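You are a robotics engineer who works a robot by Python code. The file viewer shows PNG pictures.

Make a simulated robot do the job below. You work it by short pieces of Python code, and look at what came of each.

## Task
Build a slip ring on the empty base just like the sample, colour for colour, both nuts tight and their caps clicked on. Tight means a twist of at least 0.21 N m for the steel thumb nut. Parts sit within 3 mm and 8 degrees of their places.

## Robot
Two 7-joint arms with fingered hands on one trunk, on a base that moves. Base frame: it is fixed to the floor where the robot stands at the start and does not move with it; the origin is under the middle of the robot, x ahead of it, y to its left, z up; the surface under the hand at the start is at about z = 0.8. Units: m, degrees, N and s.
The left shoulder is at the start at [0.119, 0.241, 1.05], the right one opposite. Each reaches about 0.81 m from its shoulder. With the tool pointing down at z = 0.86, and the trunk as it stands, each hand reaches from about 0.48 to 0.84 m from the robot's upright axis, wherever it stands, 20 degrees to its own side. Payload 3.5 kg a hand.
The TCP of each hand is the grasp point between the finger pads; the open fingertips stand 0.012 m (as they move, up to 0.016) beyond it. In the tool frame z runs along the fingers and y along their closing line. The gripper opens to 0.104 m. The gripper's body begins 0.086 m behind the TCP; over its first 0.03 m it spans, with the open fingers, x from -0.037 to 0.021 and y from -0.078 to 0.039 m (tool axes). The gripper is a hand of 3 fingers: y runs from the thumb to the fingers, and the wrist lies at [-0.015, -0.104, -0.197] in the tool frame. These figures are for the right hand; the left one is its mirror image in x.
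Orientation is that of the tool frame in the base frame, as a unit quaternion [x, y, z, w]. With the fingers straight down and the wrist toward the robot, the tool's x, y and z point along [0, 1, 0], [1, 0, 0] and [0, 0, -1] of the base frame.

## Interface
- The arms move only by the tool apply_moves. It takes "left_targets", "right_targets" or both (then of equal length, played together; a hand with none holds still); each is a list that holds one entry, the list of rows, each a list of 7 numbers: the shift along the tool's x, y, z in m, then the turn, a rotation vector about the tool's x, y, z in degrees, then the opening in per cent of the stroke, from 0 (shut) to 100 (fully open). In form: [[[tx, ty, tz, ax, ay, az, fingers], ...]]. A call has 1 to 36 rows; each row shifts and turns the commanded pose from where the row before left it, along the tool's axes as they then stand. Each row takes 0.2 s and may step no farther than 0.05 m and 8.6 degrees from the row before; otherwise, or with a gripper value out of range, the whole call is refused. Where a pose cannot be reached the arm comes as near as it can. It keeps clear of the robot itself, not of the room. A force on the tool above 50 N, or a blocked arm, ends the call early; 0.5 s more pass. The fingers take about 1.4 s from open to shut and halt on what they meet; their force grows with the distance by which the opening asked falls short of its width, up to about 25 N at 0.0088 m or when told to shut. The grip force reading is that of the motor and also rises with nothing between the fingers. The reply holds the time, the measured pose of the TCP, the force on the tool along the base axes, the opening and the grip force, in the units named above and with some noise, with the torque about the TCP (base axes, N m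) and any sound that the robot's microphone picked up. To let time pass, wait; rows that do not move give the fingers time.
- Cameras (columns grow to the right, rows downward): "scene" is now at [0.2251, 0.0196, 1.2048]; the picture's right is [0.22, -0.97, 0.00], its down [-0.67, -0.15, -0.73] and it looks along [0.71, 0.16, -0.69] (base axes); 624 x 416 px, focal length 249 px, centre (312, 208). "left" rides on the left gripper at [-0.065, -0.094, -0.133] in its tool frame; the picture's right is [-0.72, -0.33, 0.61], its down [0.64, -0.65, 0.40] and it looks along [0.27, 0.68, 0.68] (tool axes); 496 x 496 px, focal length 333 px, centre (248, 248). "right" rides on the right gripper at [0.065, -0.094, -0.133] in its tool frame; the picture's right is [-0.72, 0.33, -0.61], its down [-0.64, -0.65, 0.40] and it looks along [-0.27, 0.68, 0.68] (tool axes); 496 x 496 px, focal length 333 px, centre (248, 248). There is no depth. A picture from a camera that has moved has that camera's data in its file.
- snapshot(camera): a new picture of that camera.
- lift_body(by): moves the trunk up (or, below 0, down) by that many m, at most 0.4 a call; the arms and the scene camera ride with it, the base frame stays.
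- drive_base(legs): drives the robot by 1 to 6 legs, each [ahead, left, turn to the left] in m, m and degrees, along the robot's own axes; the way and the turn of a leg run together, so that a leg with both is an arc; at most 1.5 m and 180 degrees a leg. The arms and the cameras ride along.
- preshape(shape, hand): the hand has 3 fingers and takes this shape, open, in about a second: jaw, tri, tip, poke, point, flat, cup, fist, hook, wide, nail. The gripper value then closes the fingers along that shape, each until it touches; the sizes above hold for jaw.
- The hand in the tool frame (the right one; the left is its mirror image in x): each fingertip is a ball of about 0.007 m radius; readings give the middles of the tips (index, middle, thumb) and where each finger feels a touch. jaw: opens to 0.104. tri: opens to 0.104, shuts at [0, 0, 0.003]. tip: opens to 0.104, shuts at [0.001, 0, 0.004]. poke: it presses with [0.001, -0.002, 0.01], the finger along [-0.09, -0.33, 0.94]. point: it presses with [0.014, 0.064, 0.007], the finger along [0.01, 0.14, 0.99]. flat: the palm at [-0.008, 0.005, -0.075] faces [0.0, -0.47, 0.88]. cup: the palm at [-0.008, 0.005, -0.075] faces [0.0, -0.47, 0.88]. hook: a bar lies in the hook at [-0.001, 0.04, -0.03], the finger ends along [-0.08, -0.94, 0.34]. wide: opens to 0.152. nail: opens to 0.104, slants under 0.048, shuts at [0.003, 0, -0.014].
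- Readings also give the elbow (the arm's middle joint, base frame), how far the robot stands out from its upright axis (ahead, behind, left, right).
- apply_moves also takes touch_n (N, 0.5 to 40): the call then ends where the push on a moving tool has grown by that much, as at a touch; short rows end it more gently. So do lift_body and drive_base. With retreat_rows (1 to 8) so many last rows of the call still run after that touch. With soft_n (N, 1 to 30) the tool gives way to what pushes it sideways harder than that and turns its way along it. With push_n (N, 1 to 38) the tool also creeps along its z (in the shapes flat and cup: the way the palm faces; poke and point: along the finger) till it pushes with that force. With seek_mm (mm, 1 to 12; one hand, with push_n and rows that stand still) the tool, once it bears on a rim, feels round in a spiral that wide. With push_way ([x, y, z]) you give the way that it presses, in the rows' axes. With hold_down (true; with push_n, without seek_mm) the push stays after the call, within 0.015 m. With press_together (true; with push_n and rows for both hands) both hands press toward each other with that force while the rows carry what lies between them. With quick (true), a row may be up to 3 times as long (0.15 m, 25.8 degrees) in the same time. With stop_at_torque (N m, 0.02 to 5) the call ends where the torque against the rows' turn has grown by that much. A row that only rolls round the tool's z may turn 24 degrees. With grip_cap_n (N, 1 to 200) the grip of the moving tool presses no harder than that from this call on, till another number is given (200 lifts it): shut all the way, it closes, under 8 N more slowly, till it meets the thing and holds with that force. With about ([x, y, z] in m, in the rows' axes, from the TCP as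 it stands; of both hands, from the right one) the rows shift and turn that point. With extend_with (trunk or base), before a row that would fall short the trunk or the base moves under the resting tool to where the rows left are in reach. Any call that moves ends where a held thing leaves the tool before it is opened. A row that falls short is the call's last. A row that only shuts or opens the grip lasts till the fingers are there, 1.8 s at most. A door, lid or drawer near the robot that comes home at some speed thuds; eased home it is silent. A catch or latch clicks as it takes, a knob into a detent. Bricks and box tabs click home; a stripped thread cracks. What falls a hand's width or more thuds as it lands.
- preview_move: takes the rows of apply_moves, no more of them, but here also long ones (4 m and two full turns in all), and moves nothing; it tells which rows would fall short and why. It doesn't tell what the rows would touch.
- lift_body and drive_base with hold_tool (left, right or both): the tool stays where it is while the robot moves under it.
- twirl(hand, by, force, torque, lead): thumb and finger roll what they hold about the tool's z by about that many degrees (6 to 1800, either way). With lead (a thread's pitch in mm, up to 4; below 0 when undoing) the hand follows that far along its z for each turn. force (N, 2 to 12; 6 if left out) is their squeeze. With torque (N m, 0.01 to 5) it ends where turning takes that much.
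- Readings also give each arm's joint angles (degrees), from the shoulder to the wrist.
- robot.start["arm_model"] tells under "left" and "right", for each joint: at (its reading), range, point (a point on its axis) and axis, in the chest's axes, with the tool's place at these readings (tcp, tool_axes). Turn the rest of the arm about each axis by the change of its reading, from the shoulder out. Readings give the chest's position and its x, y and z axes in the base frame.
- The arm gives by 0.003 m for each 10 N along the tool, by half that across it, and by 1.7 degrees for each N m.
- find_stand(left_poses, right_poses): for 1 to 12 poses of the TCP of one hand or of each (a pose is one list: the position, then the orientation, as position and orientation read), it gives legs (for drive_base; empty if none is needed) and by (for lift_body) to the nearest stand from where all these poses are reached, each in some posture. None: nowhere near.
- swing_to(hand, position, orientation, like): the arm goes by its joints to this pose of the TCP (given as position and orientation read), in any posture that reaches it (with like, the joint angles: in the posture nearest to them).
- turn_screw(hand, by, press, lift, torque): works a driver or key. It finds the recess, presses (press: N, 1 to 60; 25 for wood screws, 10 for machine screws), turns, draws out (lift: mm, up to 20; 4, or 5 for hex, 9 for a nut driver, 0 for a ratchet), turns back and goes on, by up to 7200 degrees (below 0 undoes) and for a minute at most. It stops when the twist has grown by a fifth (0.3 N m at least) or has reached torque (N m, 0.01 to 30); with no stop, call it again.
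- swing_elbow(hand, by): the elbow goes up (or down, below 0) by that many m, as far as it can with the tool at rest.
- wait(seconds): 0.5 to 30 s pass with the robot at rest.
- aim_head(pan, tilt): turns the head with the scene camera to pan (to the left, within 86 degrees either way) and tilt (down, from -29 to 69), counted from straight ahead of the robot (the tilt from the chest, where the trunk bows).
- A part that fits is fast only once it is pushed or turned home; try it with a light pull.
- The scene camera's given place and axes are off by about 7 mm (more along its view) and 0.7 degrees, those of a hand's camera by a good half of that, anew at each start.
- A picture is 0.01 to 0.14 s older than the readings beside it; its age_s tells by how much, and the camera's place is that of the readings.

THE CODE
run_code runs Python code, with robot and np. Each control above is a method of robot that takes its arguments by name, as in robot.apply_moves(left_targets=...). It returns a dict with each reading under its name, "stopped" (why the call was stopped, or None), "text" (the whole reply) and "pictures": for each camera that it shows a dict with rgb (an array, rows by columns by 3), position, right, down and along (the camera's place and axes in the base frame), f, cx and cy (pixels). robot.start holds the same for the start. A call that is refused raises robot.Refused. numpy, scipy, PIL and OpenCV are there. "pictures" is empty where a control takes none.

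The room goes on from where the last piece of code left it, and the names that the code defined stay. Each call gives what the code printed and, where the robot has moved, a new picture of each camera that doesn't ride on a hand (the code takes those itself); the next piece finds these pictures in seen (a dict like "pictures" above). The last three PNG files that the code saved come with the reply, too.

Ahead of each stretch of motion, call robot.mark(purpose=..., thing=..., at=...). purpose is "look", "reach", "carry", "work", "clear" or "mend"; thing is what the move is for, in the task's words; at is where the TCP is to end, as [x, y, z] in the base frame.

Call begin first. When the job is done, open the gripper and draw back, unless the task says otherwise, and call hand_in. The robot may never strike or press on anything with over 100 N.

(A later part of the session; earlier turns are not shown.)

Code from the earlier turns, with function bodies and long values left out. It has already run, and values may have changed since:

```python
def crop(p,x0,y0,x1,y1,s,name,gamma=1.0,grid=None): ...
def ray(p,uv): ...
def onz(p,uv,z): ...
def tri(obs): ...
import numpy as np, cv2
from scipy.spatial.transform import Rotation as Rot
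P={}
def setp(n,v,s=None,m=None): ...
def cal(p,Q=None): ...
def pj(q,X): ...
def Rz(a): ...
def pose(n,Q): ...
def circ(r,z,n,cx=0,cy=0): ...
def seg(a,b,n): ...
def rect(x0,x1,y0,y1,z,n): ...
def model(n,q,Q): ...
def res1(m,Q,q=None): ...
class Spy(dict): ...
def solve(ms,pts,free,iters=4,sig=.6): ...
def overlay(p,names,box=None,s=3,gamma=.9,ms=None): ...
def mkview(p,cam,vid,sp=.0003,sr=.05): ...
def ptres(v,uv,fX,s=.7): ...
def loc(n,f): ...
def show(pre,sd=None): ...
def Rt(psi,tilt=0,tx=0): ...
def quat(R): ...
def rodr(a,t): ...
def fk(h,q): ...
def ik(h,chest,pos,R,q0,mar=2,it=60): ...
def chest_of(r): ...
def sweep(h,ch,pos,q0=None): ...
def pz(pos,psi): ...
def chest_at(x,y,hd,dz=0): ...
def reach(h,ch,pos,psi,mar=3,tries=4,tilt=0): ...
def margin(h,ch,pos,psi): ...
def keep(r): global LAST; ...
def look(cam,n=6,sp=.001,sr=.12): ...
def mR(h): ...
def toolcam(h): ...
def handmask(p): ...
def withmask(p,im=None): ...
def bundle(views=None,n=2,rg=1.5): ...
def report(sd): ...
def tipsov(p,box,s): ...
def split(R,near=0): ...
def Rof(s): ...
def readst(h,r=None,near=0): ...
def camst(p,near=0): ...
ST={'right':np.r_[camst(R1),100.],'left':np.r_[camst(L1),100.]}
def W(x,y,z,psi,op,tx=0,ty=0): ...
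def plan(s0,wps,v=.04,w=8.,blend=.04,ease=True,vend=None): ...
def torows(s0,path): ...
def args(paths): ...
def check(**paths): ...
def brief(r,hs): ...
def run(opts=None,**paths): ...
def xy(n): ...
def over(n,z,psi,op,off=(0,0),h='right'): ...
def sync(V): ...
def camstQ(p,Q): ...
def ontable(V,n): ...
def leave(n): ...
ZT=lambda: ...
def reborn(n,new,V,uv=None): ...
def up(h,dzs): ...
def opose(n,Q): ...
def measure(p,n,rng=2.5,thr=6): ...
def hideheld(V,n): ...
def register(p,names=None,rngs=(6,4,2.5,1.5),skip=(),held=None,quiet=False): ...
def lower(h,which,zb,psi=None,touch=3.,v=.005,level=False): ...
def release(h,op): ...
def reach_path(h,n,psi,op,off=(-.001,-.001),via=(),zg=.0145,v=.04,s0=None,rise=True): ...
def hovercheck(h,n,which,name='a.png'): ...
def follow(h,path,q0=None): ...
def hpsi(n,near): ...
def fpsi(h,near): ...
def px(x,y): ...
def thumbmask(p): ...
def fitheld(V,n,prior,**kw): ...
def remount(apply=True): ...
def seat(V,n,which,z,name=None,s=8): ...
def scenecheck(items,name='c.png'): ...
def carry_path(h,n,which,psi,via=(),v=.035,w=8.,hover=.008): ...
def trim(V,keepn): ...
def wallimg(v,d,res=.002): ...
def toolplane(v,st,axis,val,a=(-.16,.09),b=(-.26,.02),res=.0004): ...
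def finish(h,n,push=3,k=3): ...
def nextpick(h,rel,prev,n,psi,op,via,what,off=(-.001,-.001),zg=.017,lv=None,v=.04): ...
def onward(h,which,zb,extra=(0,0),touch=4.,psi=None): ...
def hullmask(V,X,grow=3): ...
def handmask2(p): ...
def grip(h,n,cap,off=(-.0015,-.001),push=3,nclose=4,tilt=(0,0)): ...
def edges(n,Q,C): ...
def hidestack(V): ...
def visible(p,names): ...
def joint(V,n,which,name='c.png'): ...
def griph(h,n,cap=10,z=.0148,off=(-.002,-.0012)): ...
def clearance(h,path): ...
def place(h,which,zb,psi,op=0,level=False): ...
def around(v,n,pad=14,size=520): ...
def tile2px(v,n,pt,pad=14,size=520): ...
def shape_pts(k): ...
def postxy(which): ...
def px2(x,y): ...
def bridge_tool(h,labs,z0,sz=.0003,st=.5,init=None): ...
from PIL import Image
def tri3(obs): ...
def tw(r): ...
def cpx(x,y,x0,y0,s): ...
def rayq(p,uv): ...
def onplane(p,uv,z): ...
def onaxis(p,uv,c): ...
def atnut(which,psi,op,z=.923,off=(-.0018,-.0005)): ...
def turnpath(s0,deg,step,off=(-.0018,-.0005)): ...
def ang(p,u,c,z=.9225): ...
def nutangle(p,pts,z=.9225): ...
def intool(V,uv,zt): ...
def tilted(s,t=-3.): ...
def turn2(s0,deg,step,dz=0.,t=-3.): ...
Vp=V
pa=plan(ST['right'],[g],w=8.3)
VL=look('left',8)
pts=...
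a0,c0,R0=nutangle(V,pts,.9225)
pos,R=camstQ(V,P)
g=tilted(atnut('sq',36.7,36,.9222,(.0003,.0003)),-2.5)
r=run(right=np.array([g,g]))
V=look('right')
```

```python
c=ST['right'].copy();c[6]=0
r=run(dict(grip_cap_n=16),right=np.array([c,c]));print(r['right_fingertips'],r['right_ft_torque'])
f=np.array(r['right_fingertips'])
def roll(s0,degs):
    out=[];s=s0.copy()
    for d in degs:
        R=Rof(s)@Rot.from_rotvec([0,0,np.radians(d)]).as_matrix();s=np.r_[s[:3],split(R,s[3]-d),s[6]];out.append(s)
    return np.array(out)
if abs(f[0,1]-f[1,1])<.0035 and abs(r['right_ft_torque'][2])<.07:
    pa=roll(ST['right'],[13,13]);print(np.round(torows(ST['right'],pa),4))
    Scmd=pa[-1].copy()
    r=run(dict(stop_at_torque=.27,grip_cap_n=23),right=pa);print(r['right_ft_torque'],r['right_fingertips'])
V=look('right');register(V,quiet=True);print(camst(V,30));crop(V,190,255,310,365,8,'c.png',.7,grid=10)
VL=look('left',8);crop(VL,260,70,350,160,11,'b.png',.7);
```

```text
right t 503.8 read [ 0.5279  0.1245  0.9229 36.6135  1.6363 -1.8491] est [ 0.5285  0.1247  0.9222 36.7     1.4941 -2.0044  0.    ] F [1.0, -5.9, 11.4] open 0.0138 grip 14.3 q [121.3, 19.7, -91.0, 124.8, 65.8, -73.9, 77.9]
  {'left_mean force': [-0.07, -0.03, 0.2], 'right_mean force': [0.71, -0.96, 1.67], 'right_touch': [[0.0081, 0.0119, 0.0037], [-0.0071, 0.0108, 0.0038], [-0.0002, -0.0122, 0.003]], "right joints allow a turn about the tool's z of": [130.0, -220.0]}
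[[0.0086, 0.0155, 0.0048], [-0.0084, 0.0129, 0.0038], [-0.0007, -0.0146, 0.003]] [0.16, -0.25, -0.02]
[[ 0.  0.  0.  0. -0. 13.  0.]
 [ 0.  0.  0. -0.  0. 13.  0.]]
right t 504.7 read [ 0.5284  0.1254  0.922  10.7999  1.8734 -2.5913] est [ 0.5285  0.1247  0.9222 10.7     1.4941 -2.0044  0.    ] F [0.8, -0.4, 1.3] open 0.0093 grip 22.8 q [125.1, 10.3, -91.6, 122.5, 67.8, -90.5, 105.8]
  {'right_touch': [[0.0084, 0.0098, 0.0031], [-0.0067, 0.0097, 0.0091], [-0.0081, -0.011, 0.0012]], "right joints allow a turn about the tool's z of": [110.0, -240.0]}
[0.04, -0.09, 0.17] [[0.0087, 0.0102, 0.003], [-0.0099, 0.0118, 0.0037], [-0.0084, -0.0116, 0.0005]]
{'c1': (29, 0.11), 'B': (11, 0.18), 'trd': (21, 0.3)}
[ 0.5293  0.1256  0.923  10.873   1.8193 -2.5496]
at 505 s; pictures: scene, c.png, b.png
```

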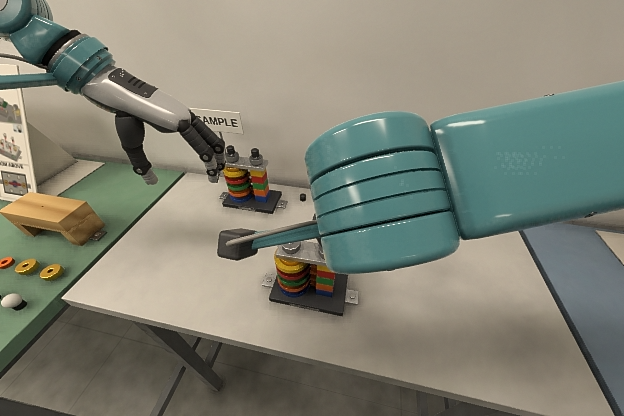

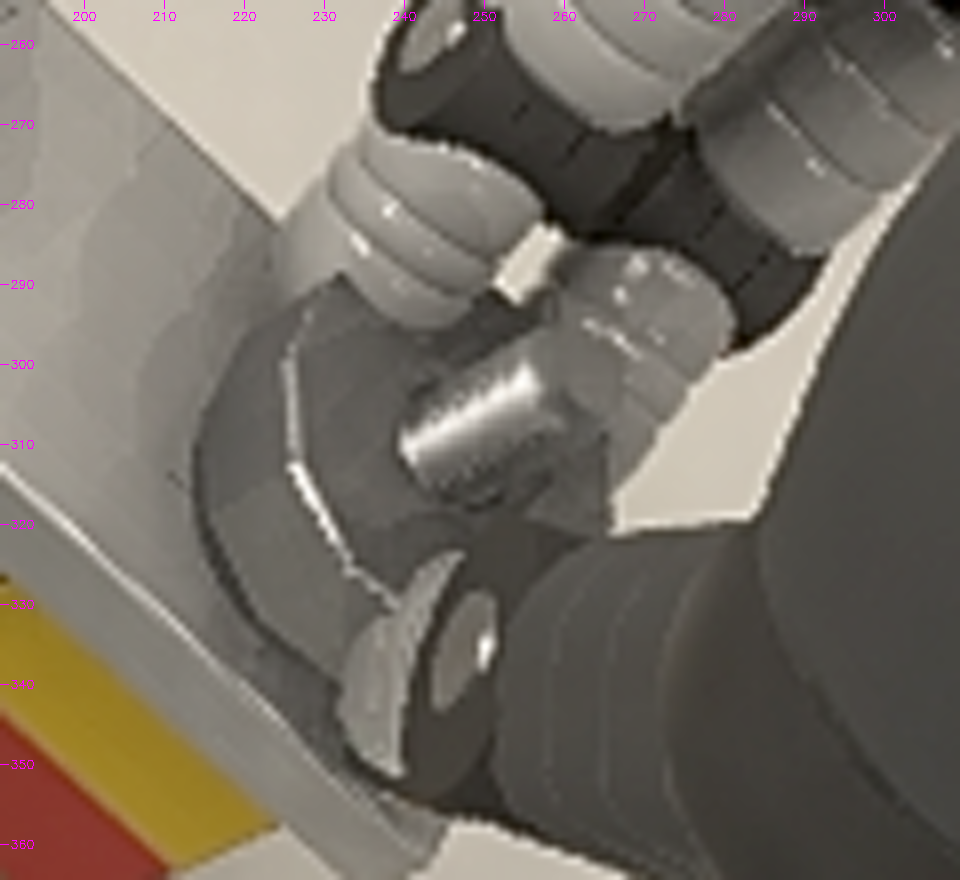

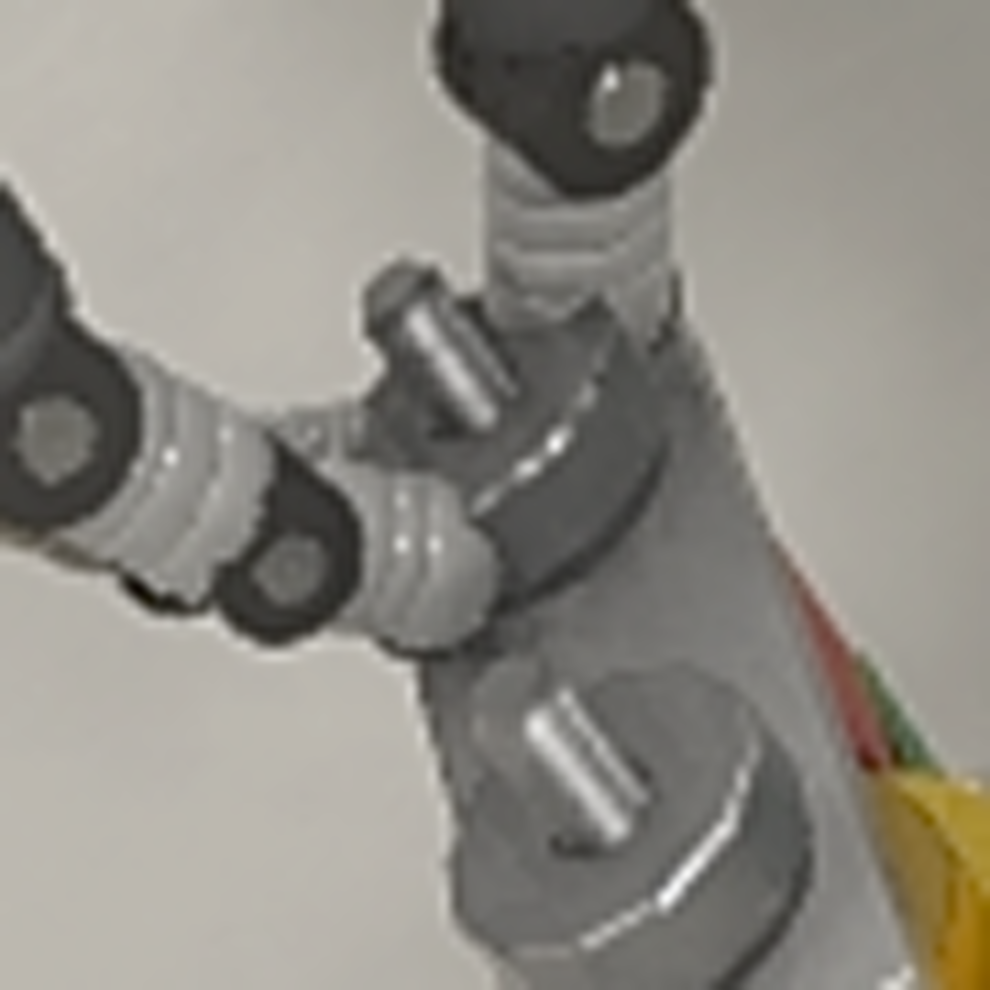

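```python
print(nutangle(V,[cpx(*u,190,255,8) for u in[(290,355),(297,467),(352,570),(320,290),(608,440),(612,520)]]))
robot.mark(purpose='reach',thing='steel thumb nut',at=[0.528,0.126,0.9224])
r=keep(robot.preshape(shape='jaw',hand='right'));ST['right'][6]=100
g=tilted(atnut('sq',45,40,.9226,(-.0022,-.0003)))
pa=plan(ST['right'],[g],w=8.3)
if check(right=pa):
    r=run(right=pa);print(r['right_fingertips'])
    V=look('right');register(V,quiet=True);print(camst(V,45),g)
    crop(V,190,255,310,365,8,'c.png',.7,grid=10)
    VL=look('left',8);crop(VL,260,70,350,160,11,'b.png',.7);
```

```text
(array([23.3, 25.2, 25.6, 28.8, 19. , 24.2]), array([0.5298, 0.1255]), 0.0138)
right 6 rows; near: {'sq': (0.011, 'thumb'), 'rd': (0.018, 'fing')}
right t 507.4 read [ 0.5276  0.1275  0.923  44.822   2.4429 -1.8852] est [ 0.5272  0.1269  0.9226 45.      2.1213 -2.1213 40.    ] F [0.8, 0.6, -0.3] open 0.0416 grip 0.2 q [120.1, 22.1, -90.7, 124.7, 66.8, -68.1, 68.7]
  {"right joints allow a turn about the tool's z of": [140.0, -210.0]}
[[0.0055, 0.0267, 0.004], [-0.0116, 0.027, 0.0046], [-0.0001, -0.0284, 0.0028]]
{'B': (29, 0.12), 'trd': (23, 0.37), 'tsq': (5, 0.36)}
[ 0.5276  0.1283  0.9232 44.8465  2.3275 -1.9615] [ 0.5272  0.1269  0.9226 45.      2.1213 -2.1213 40.    ]
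at 507 s; pictures: scene, c.png, b.png
```

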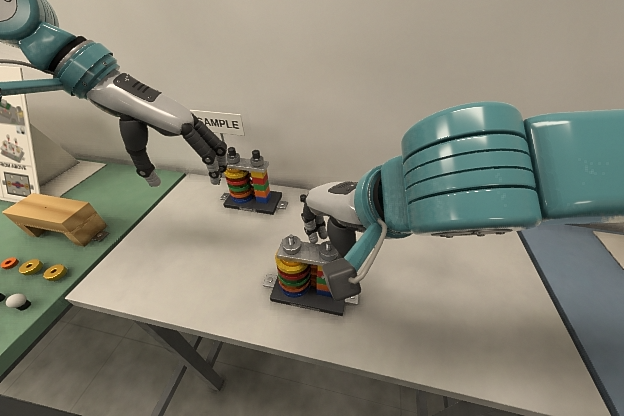

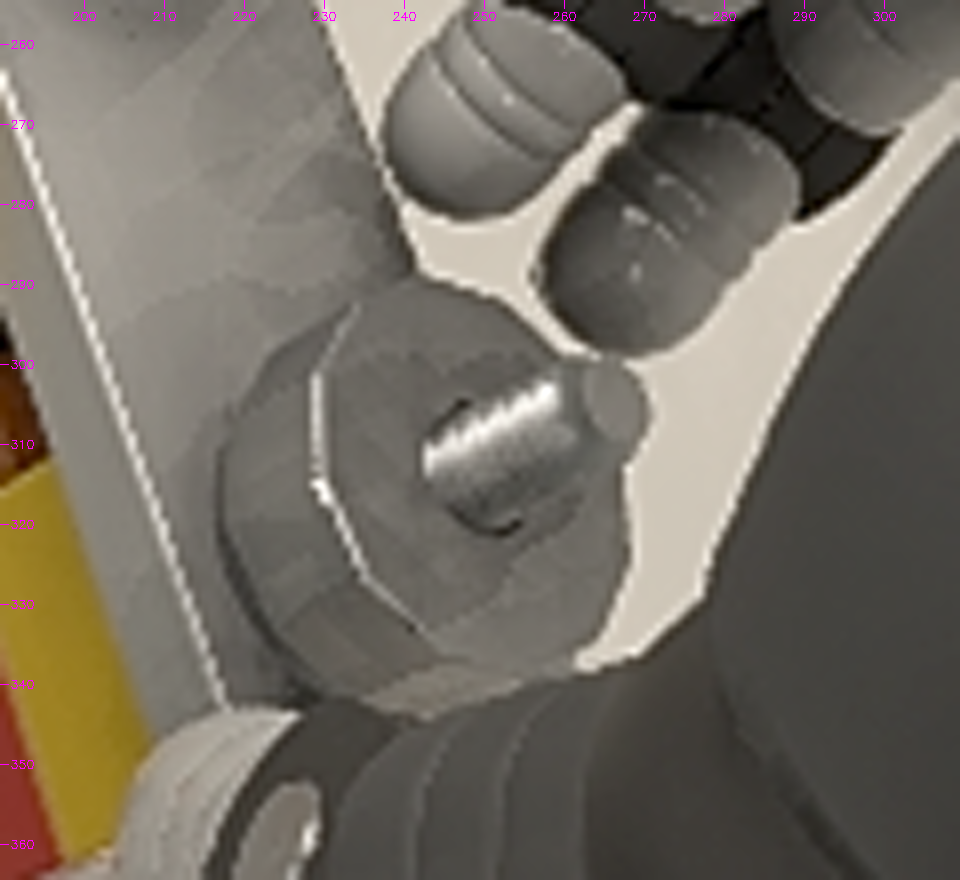

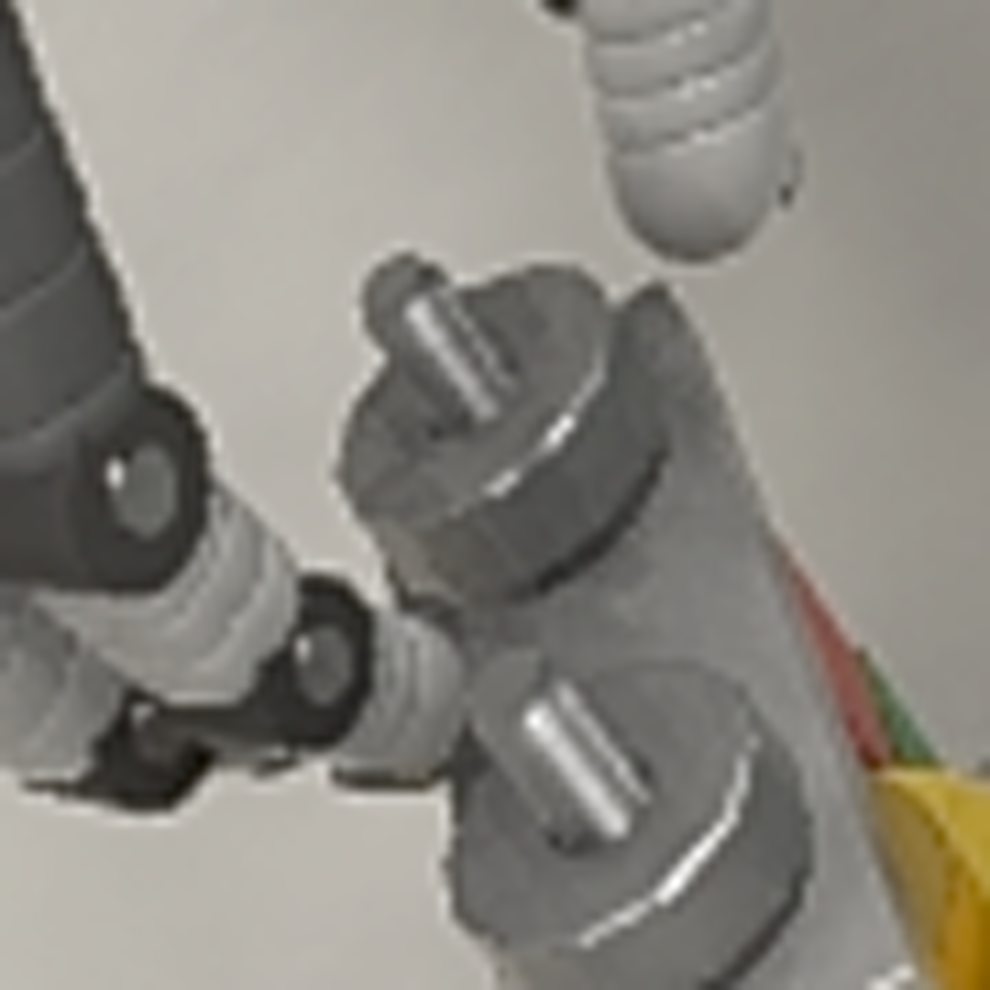

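```python
pts=[cpx(*u,190,255,8) for u in[(360,300),(317,375),(320,485),(365,578),(440,650),(605,628),(630,555),(495,295),(420,273)]]
print(nutangle(V,pts,.9225))
g=ST['right'].copy();g[2]-=.0005;c=g.copy();c[6]=0
robot.mark(purpose='work',thing='steel thumb nut',at=[float(x) for x in g[:3]])
r=run(dict(grip_cap_n=20),right=np.array([c,c,c,c]));print(r['right_fingertips'],r['right_ft_torque'])
V=look('right');register(V,quiet=True);print(camst(V,45));crop(V,190,255,310,365,8,'c.png',.7,grid=10);
```

```text
(array([24.3, 25.3, 27. , 23.9, 23. , 28.7, 25.4, 29.8, 28. ]), array([0.5295, 0.1265]), 0.0138)
right t 509.6 read [ 0.5273  0.1274  0.9234 44.672   2.4149 -2.2509] est [ 0.5272  0.1269  0.9221 45.      2.1213 -2.1213  0.    ] F [-0.1, -1.1, 2.3] open 0.0084 grip 19.2 q [120.2, 22.0, -90.7, 124.8, 66.6, -68.3, 69.0]
  {'left_mean force': [0.15, -0.36, -0.01], 'right_mean force': [-0.93, -0.2, 3.02], 'right_touch': [[0.008, 0.0067, 0.0033], [-0.0083, 0.0106, 0.01], [-0.0012, -0.0139, 0.0025]], "right joints allow a turn about the tool's z of": [140.0, -210.0]}
[[0.008, 0.0084, 0.0032], [-0.0113, 0.0121, 0.0046], [-0.0009, -0.0138, 0.0031]] [0.01, -0.08, -0.03]
{'B': (29, 0.12), 'trd': (23, 0.31)}
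[ 0.5273  0.1278  0.9236 44.7274  2.4402 -2.1486]
at 510 s; pictures: scene, c.png
```

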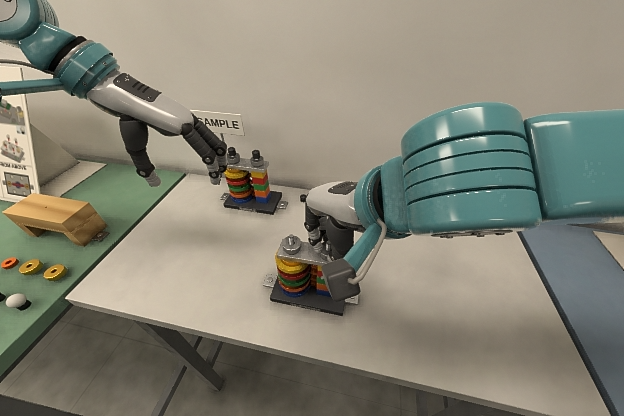

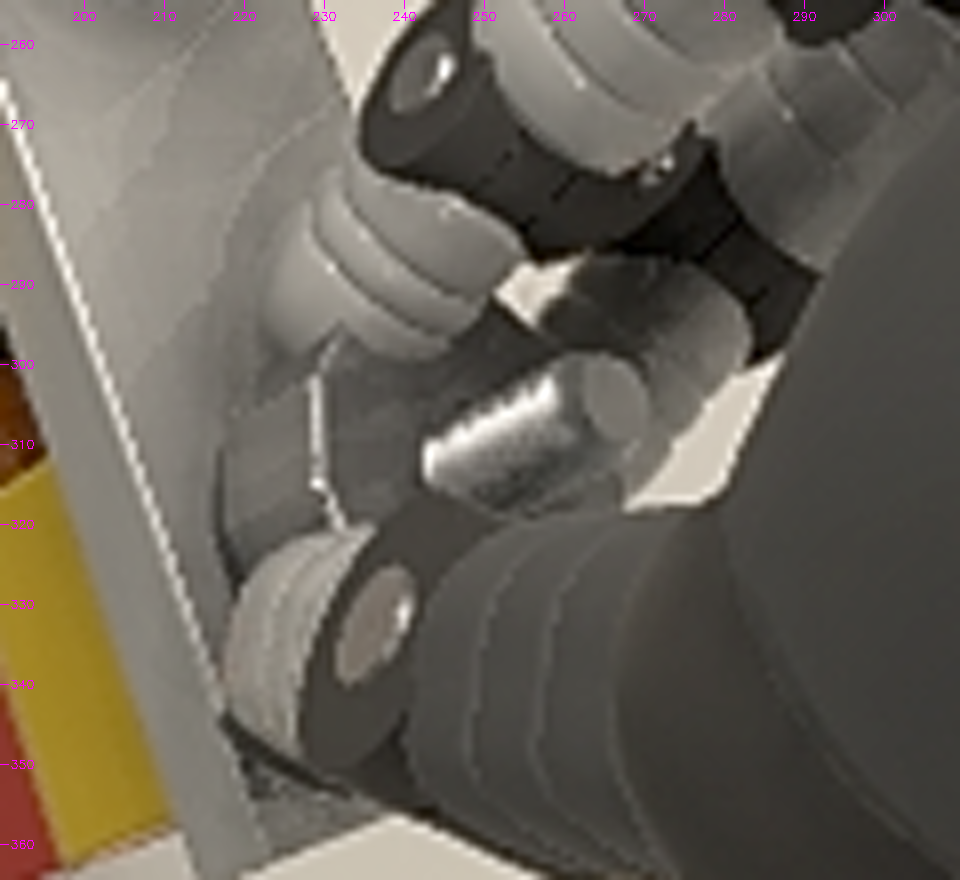

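```python
def turn3(s0,deg,step,off,t=-3.,dz=0.):
    cax=s0[:2]+(Rt(s0[3])@[off[0],off[1],0])[:2];out=[]
    for k in range(1,int(round(deg/step))+1):
        s=s0.copy();s[3]=s0[3]-k*step;s[:2]=cax-(Rt(s[3])@[off[0],off[1],0])[:2];s[2]+=dz*min(1,k/2);out.append(tilted(s,t))
    return np.array(out)
pa=turn3(ST['right'],20,4,(-.0025,0),dz=.0004)
Scmd=pa[-1].copy()
r=run(dict(stop_at_torque=.28,grip_cap_n=200),right=pa);print(r['right_ft_torque'],r['right_fingertips'])
V=look('right');register(V,quiet=True);print(camst(V,30));crop(V,190,255,310,365,8,'c.png',.7,grid=10)
VL=look('left',8);crop(VL,260,70,350,160,11,'b.png',.7);
```

```text
right t 511.5 read [ 0.5274  0.1344  0.9215 25.2599  1.8424 -2.661 ] est [ 0.5274  0.1344  0.9215 25.2599  1.8424 -2.661   0.    ] F [0.1, 14.1, 0.4] open 0.0067 grip 25.4 q [123.3, 14.4, -91.5, 124.1, 64.9, -81.7, 92.0]
  {'right_touch': [None, [-0.01, 0.0101, 0.0041], None], "right joints allow a turn about the tool's z of": [120.0, -230.0]}
[0.04, 0.01, 0.07] [[0.0064, 0.0047, 0.003], [-0.0105, 0.0109, 0.0042], [0.0108, -0.0009, -0.0002]]
{'c1': (30, 0.14), 'B': (25, 0.09), 'trd': (25, 0.66), 'tsq': (1, 1.55)}
[ 0.5283  0.1342  0.9228 25.1739  1.8536 -2.7435]
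at 512 s; pictures: scene, c.png, b.png
```

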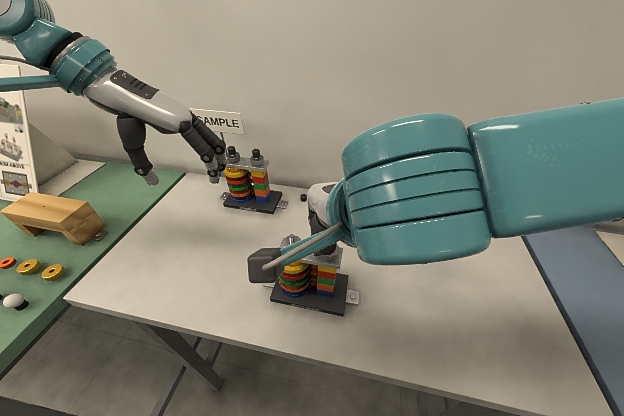

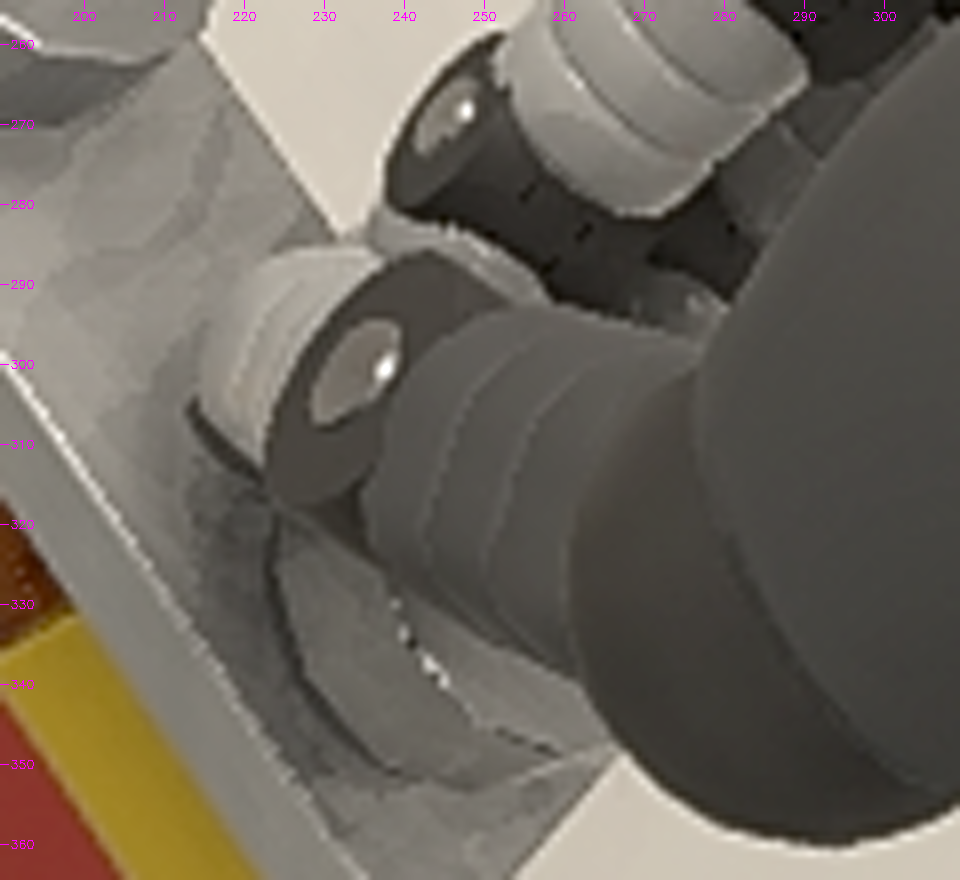

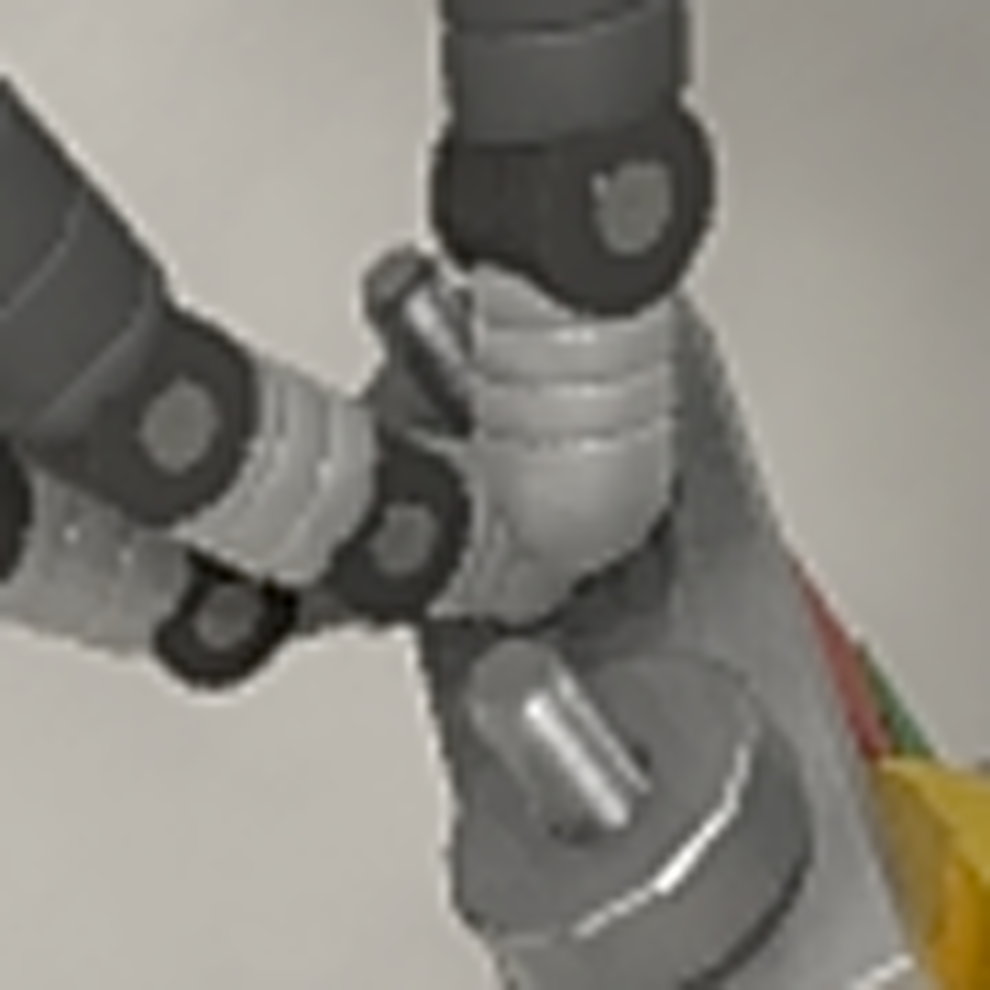

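```python
robot.mark(purpose='mend',thing='steel thumb nut',at=[float(x) for x in Scmd[:3]])
ST['right']=Scmd.copy()
s=Scmd.copy();s[6]=50
r=keep(robot.apply_moves(right_targets=[[[0,0,0,0,0,0,50]]]));ST['right']=s;brief(r,['right']);print(r['right_fingertips'])
V=look('right');register(V,quiet=True);print(camst(V,30),Scmd);crop(V,190,255,310,365,8,'c.png',.7,grid=10)
VL=look('left',12);crop(VL,260,70,350,160,11,'b.png',.7);
```

```text
right t 513.9 read [ 0.5276  0.1345  0.922  25.1631  2.094  -2.6871] est [ 0.5279  0.1274  0.9225 25.      1.2679 -2.7189 50.    ] F [0.9, 0.6, 0.0] open 0.0531 grip 0.1 q [123.1, 14.0, -91.4, 123.8, 64.6, -81.7, 92.0]
  {'left_mean force': [-0.1, -0.04, 0.1], 'right_mean force': [2.67, 2.63, 0.45], "right joints allow a turn about the tool's z of": [120.0, -230.0]}
[[0.006, 0.0321, 0.0043], [-0.0107, 0.0337, 0.0042], [-0.0005, -0.0343, 0.0025]]
{'c1': (30, 0.13), 'B': (25, 0.24), 'trd': (25, 0.64), 'tsq': (6, 1.14)}
[ 0.5284  0.1351  0.9225 25.2302  1.926  -2.758 ] [ 0.5279  0.1274  0.9225 25.      1.2679 -2.7189  0.    ]
at 514 s; pictures: scene, c.png, b.png
```

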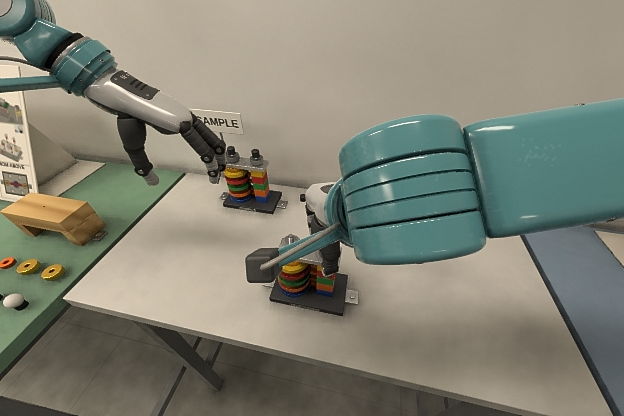

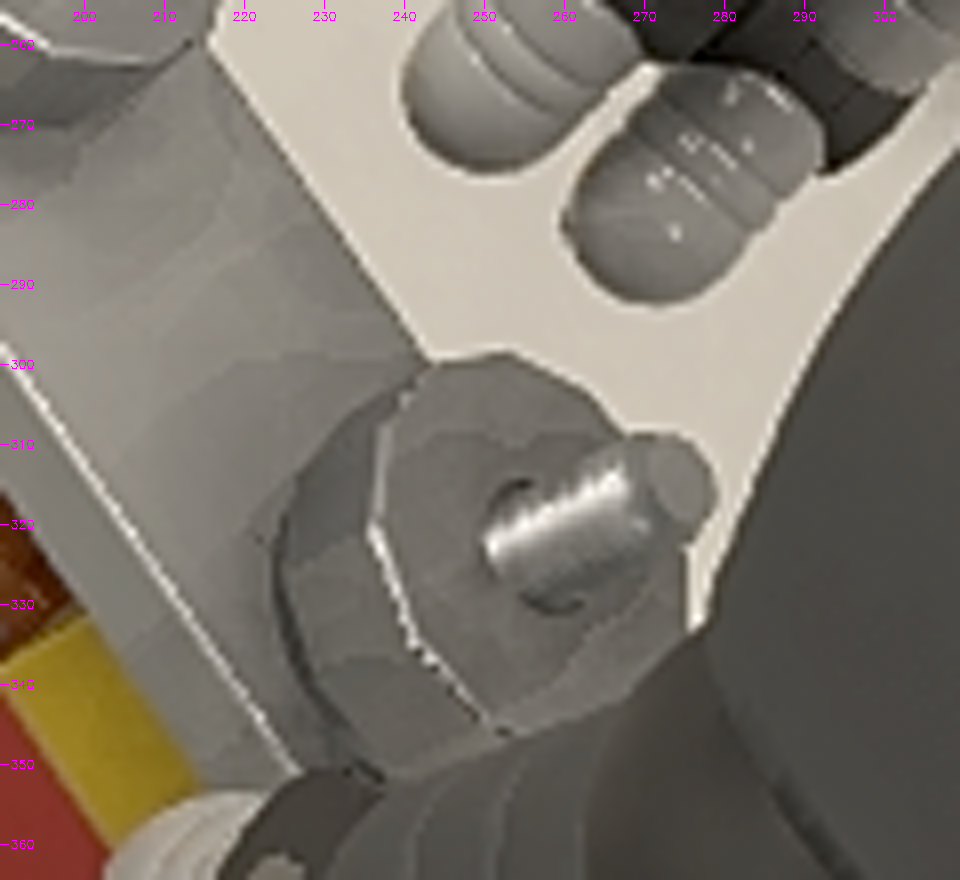

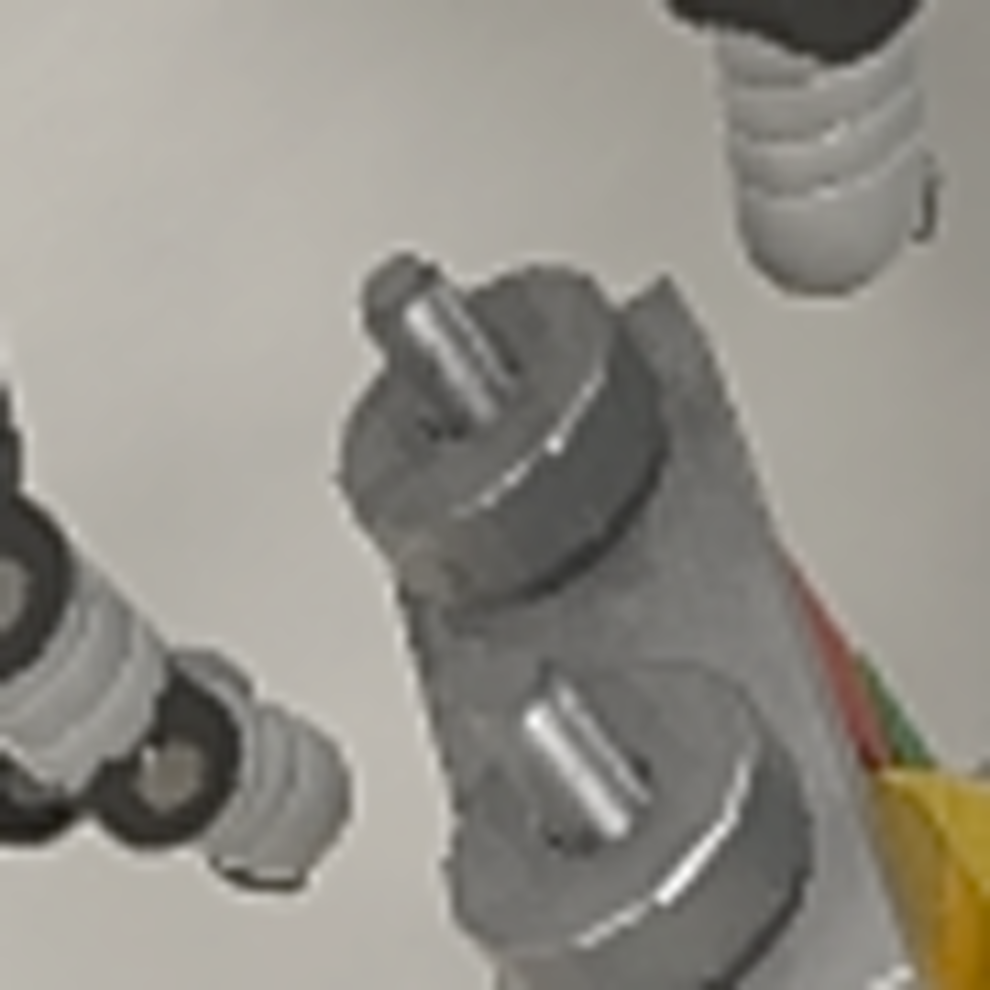

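```python
pts=[cpx(*u,190,255,8) for u in[(385,425),(375,530),(415,645),(500,733),(588,392),(505,350),(432,362),(690,555)]]
print(nutangle(V,pts,.9225))
V=look('right',16);register(V,quiet=True)
Image.fromarray(overlay(V,V['objs']+['tsq'],(60,130,350,420),3.4,.8)).save('a.png')
print(robot.start['text'][:3000])
```

```text
(array([25.9, 27. , 28.4,  1.7, 26.3, 28.2, 27.3, 29.1]), array([0.5298, 0.1262]), 0.014)
{'c1': (30, 0.12), 'B': (25, 0.23), 'trd': (25, 0.72), 'tsq': (6, 1.15)}
time_s: 0.0
left_position: [0.5329, 0.1706, 1.1415]
left_orientation: [0.707, 0.707, 0.001, 0.001]
left_contact_force: [-0.1, 0.4, -0.3]
left_ft_torque: [0.01, -0.03, 0.0]
left_opening: 0.1037
left_gripper_force: 0.0
left_shape: jaw
left_fingertips: [[-0.0067, 0.0573, 0.0029], [0.0114, 0.0593, 0.0037], [0.0006, -0.0597, 0.0027]]
left_joint angles: [124.8, 33.0, -55.7, 97.6, 76.6, -115.2, 56.9]
left_elbow: [0.3658, 0.3851, 1.1507]
right_position: [0.4998, -0.1999, 1.0838]
right_orientation: [0.707, 0.707, 0.0, 0.0]
right_contact_force: [-0.3, -0.5, -0.8]
right_ft_torque: [0.04, -0.01, 0.01]
right_opening: 0.1035
right_gripper_force: 0.0
right_shape: jaw
right_fingertips: [[0.0063, 0.0585, 0.0023], [-0.0112, 0.0596, 0.0045], [0.0003, -0.059, 0.0022]]
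right_joint angles: [115.3, 42.4, -51.2, 115.1, 78.5, -115.2, 63.1]
right_elbow: [0.3536, -0.4272, 1.1078]
trunk travel left (down, up): [-0.15, 0.604]
robot x, y, heading: [0.0001, -0.0036, -0.0]
stands out: [0.609, 0.24, 0.461, 0.501]
chest position: [0.0998, 0.0016, 1.0567]
chest axes: [[0.9606, 0.0, -0.2779], [0.0, 1.0, 0.0], [0.2779, 0.0, 0.9606]]
head pan, tilt: [12.9, 43.4]
at 514 s; pictures: a.png
```

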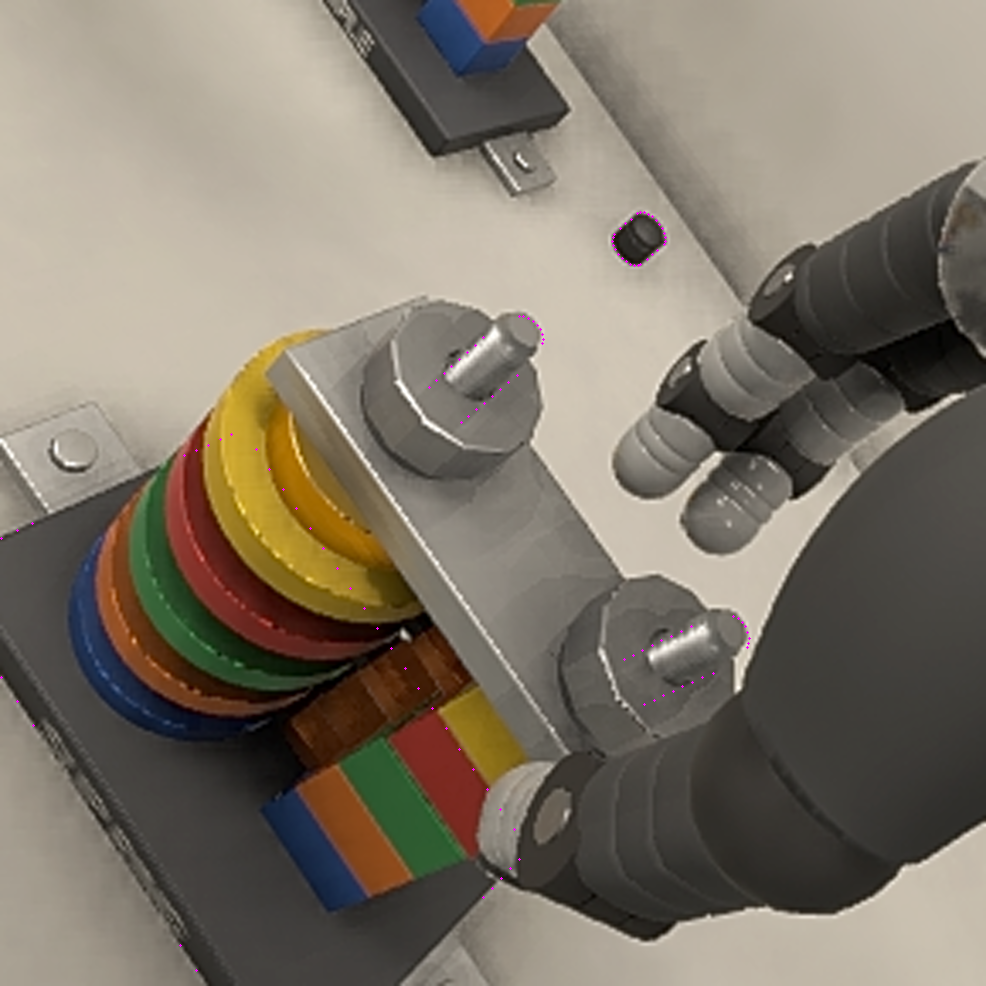

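```python
g=tilted(atnut('sq',50,38,.9226,(-.0018,-.0003)))
pa=plan(ST['right'],[g],w=8.3)
robot.mark(purpose='mend',thing='steel thumb nut',at=[float(x) for x in g[:3]])
if check(right=pa):
    r=run(right=pa);ST['right']=g.copy();print(r['right_fingertips'])
    V=look('right');register(V,quiet=True);print(camst(V,45),g)
    pos,R=camstQ(V,P);print('nut in tool',R.T@(np.r_[.5294,.1265,.9225]-pos))
    crop(V,190,255,310,365,8,'c.png',.7,grid=10);
```

```text
right 5 rows; near: {'sq': (0.01, 'thumb'), 'rd': (0.017, 'fing')}
right t 515.3 read [ 0.527   0.1278  0.9219 49.8673  2.5131 -2.138 ] est [ 0.5273  0.1265  0.9226 50.      2.2981 -1.9284 38.    ] F [-0.3, -0.5, -0.4] open 0.0401 grip 0.1 q [119.5, 23.3, -89.7, 124.4, 68.4, -65.6, 62.3]
  {"right joints allow a turn about the tool's z of": [150.0, -200.0]}
[[0.0061, 0.026, 0.0033], [-0.0105, 0.0272, 0.0041], [-0.0003, -0.0271, 0.0022]]
{'B': (27, 0.17), 'trd': (22, 0.56), 'tsq': (6, 0.1)}
[ 0.5274  0.1286  0.9224 49.8361  2.537  -2.2446] [ 0.5273  0.1265  0.9226 50.      2.2981 -1.9284 38.    ]
nut in tool [-0.0029 -0.0004 -0.0001]
at 515 s; pictures: scene, c.png
```

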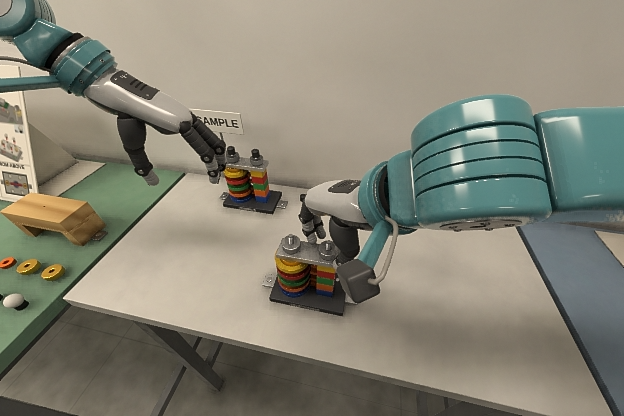

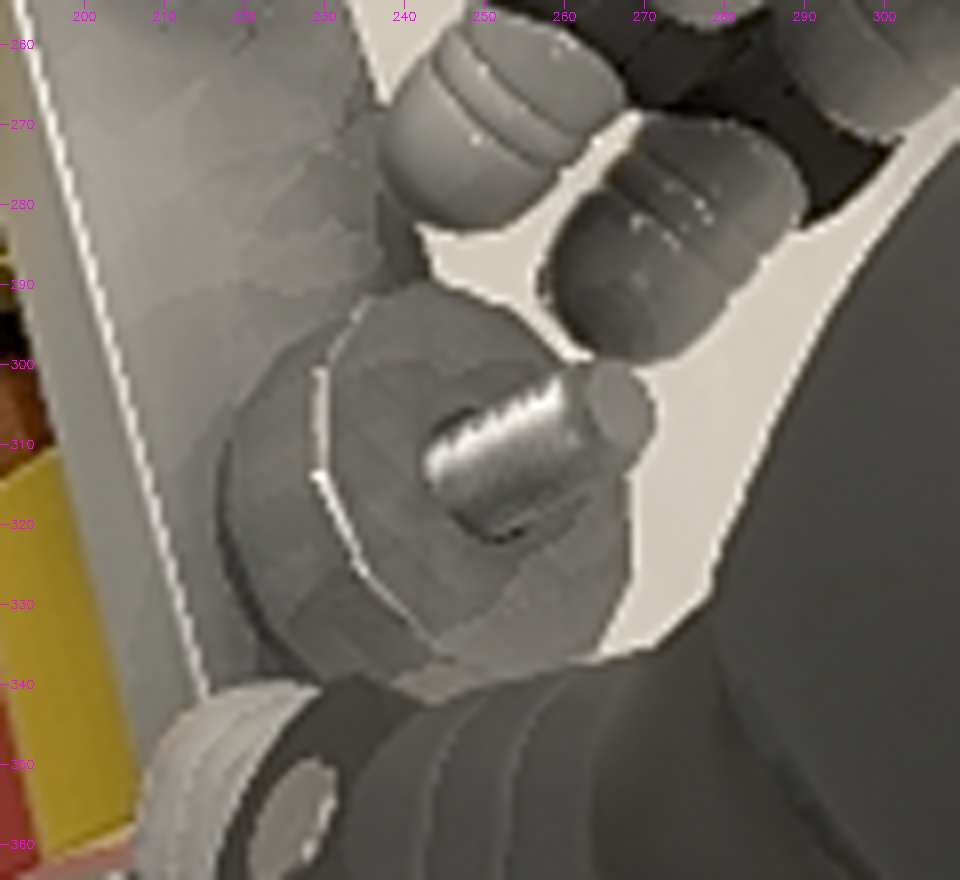

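```python
g=ST['right'].copy();g[:3]+=Rof(g)@[-.0009,0,0];g[2]+=.0002;c=g.copy();c[6]=0
robot.mark(purpose='work',thing='steel thumb nut',at=[float(x) for x in g[:3]])
r=run(dict(grip_cap_n=12),right=np.array([g,c,c,c]));ST['right']=c.copy();print(r['right_fingertips'],r['right_ft_torque'])
V=look('right');register(V,quiet=True);print(camst(V,45));crop(V,190,255,310,365,8,'c.png',.7,grid=10)
pos,R=camstQ(V,P);print('nut in tool',R.T@(np.r_[.5294,.1265,.9225]-pos))
```

```text
right t 517.8 read [ 0.528   0.1281  0.9234 49.7597  2.5496 -2.0321] est [ 0.528   0.126   0.9228 50.      2.2981 -1.9284  0.    ] F [1.6, 0.1, 1.3] open 0.0171 grip 8.3 q [119.5, 23.5, -89.6, 124.3, 68.5, -65.6, 62.1]
  {'left_mean force': [0.22, -0.2, -0.33], 'right_mean force': [0.97, -0.11, 0.54], 'right_touch': [[0.0055, 0.01, 0.003], [-0.0107, 0.0088, 0.0036], [-0.0004, -0.0154, 0.0023]], "right joints allow a turn about the tool's z of": [150.0, -200.0]}
[[0.0054, 0.0122, 0.0042], [-0.0115, 0.0107, 0.0028], [0.0, -0.0177, 0.0027]] [0.01, 0.01, 0.03]
{'B': (29, 0.11), 'trd': (21, 0.34), 'tsq': (2, 1.02)}
[ 0.5284  0.1282  0.9234 49.6554  2.5572 -2.1275]
nut in tool [-0.0019 -0.0007  0.0008]
at 518 s; pictures: scene, c.png
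```

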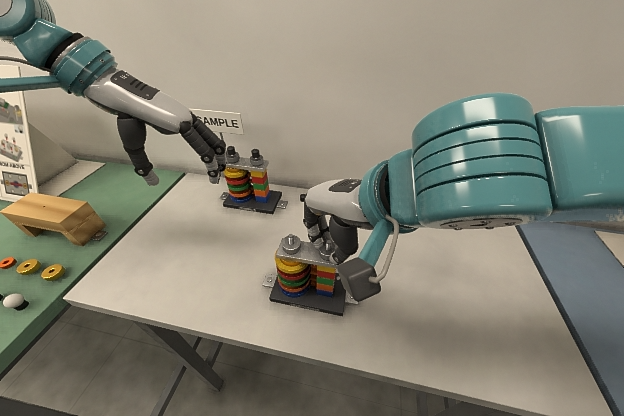

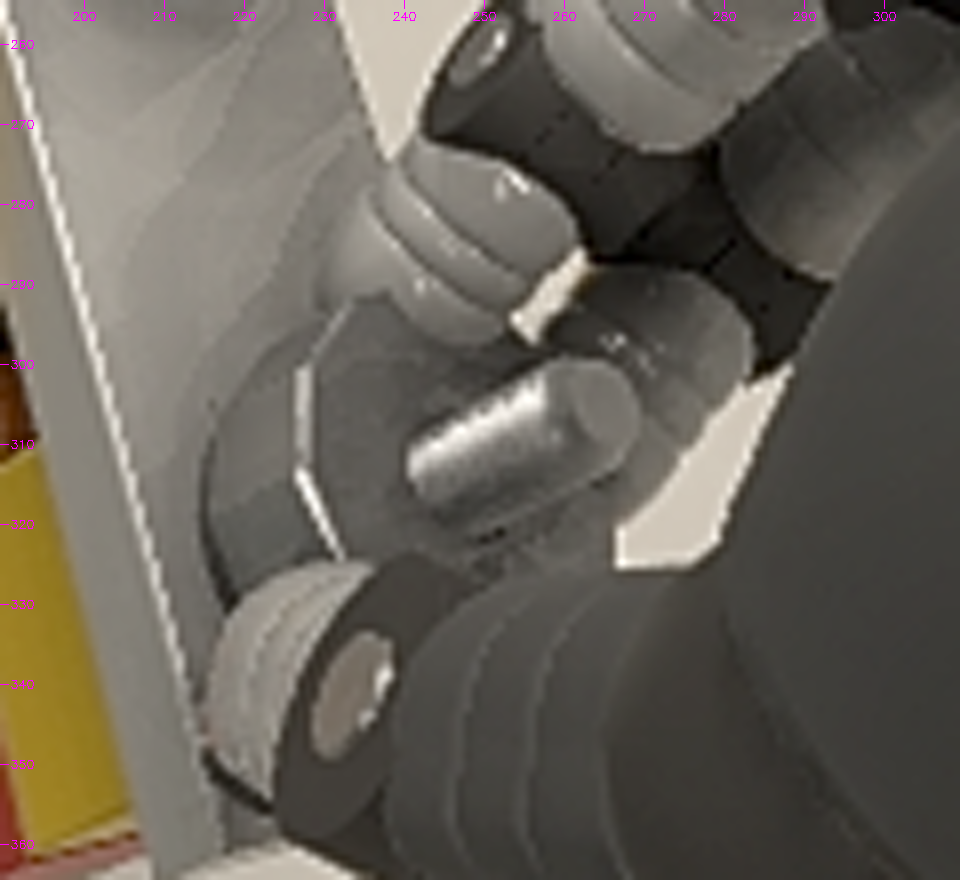

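```python
pa=turn3(ST['right'],30,5,(-.002,-.0004))
Scmd=pa[-1].copy()
r=run(dict(stop_at_torque=.25),right=pa);print(r['right_ft_torque'],r['right_fingertips'])
V=look('right');register(V,quiet=True);print(camst(V,30));crop(V,190,255,310,365,8,'c.png',.7,grid=10)
pos,R=camstQ(V,P);print('nut in tool',R.T@(np.r_[.5294,.1265,.9225]-pos))
VL=look('left',8);crop(VL,260,70,350,160,11,'b.png',.7);
```

```text
right t 519.6 read [ 0.5285  0.1305  0.924  20.2038  1.4033 -2.7951] est [ 0.529   0.1264  0.9228 20.      1.0261 -2.8191  0.    ] F [0.3, 6.3, -0.9] open 0.0151 grip 12.3 q [123.9, 12.6, -91.3, 123.4, 65.8, -85.5, 96.6]
  {'right_touch': [[0.0046, 0.0078, 0.0044], [-0.0109, 0.012, 0.0034], [-0.0023, -0.0148, 0.0016]], "right joints allow a turn about the tool's z of": [120.0, -230.0]}
[0.01, -0.05, 0.18] [[0.0062, 0.0087, 0.003], [-0.0112, 0.0129, 0.0041], [-0.002, -0.0169, 0.0022]]
{'c1': (30, 0.12), 'B': (23, 0.02), 'trd': (24, 0.28)}
[ 0.5284  0.1305  0.9237 20.2333  1.2887 -2.8581]
nut in tool [-0.0041 -0.0005  0.0012]
at 520 s; pictures: scene, c.png, b.png
```

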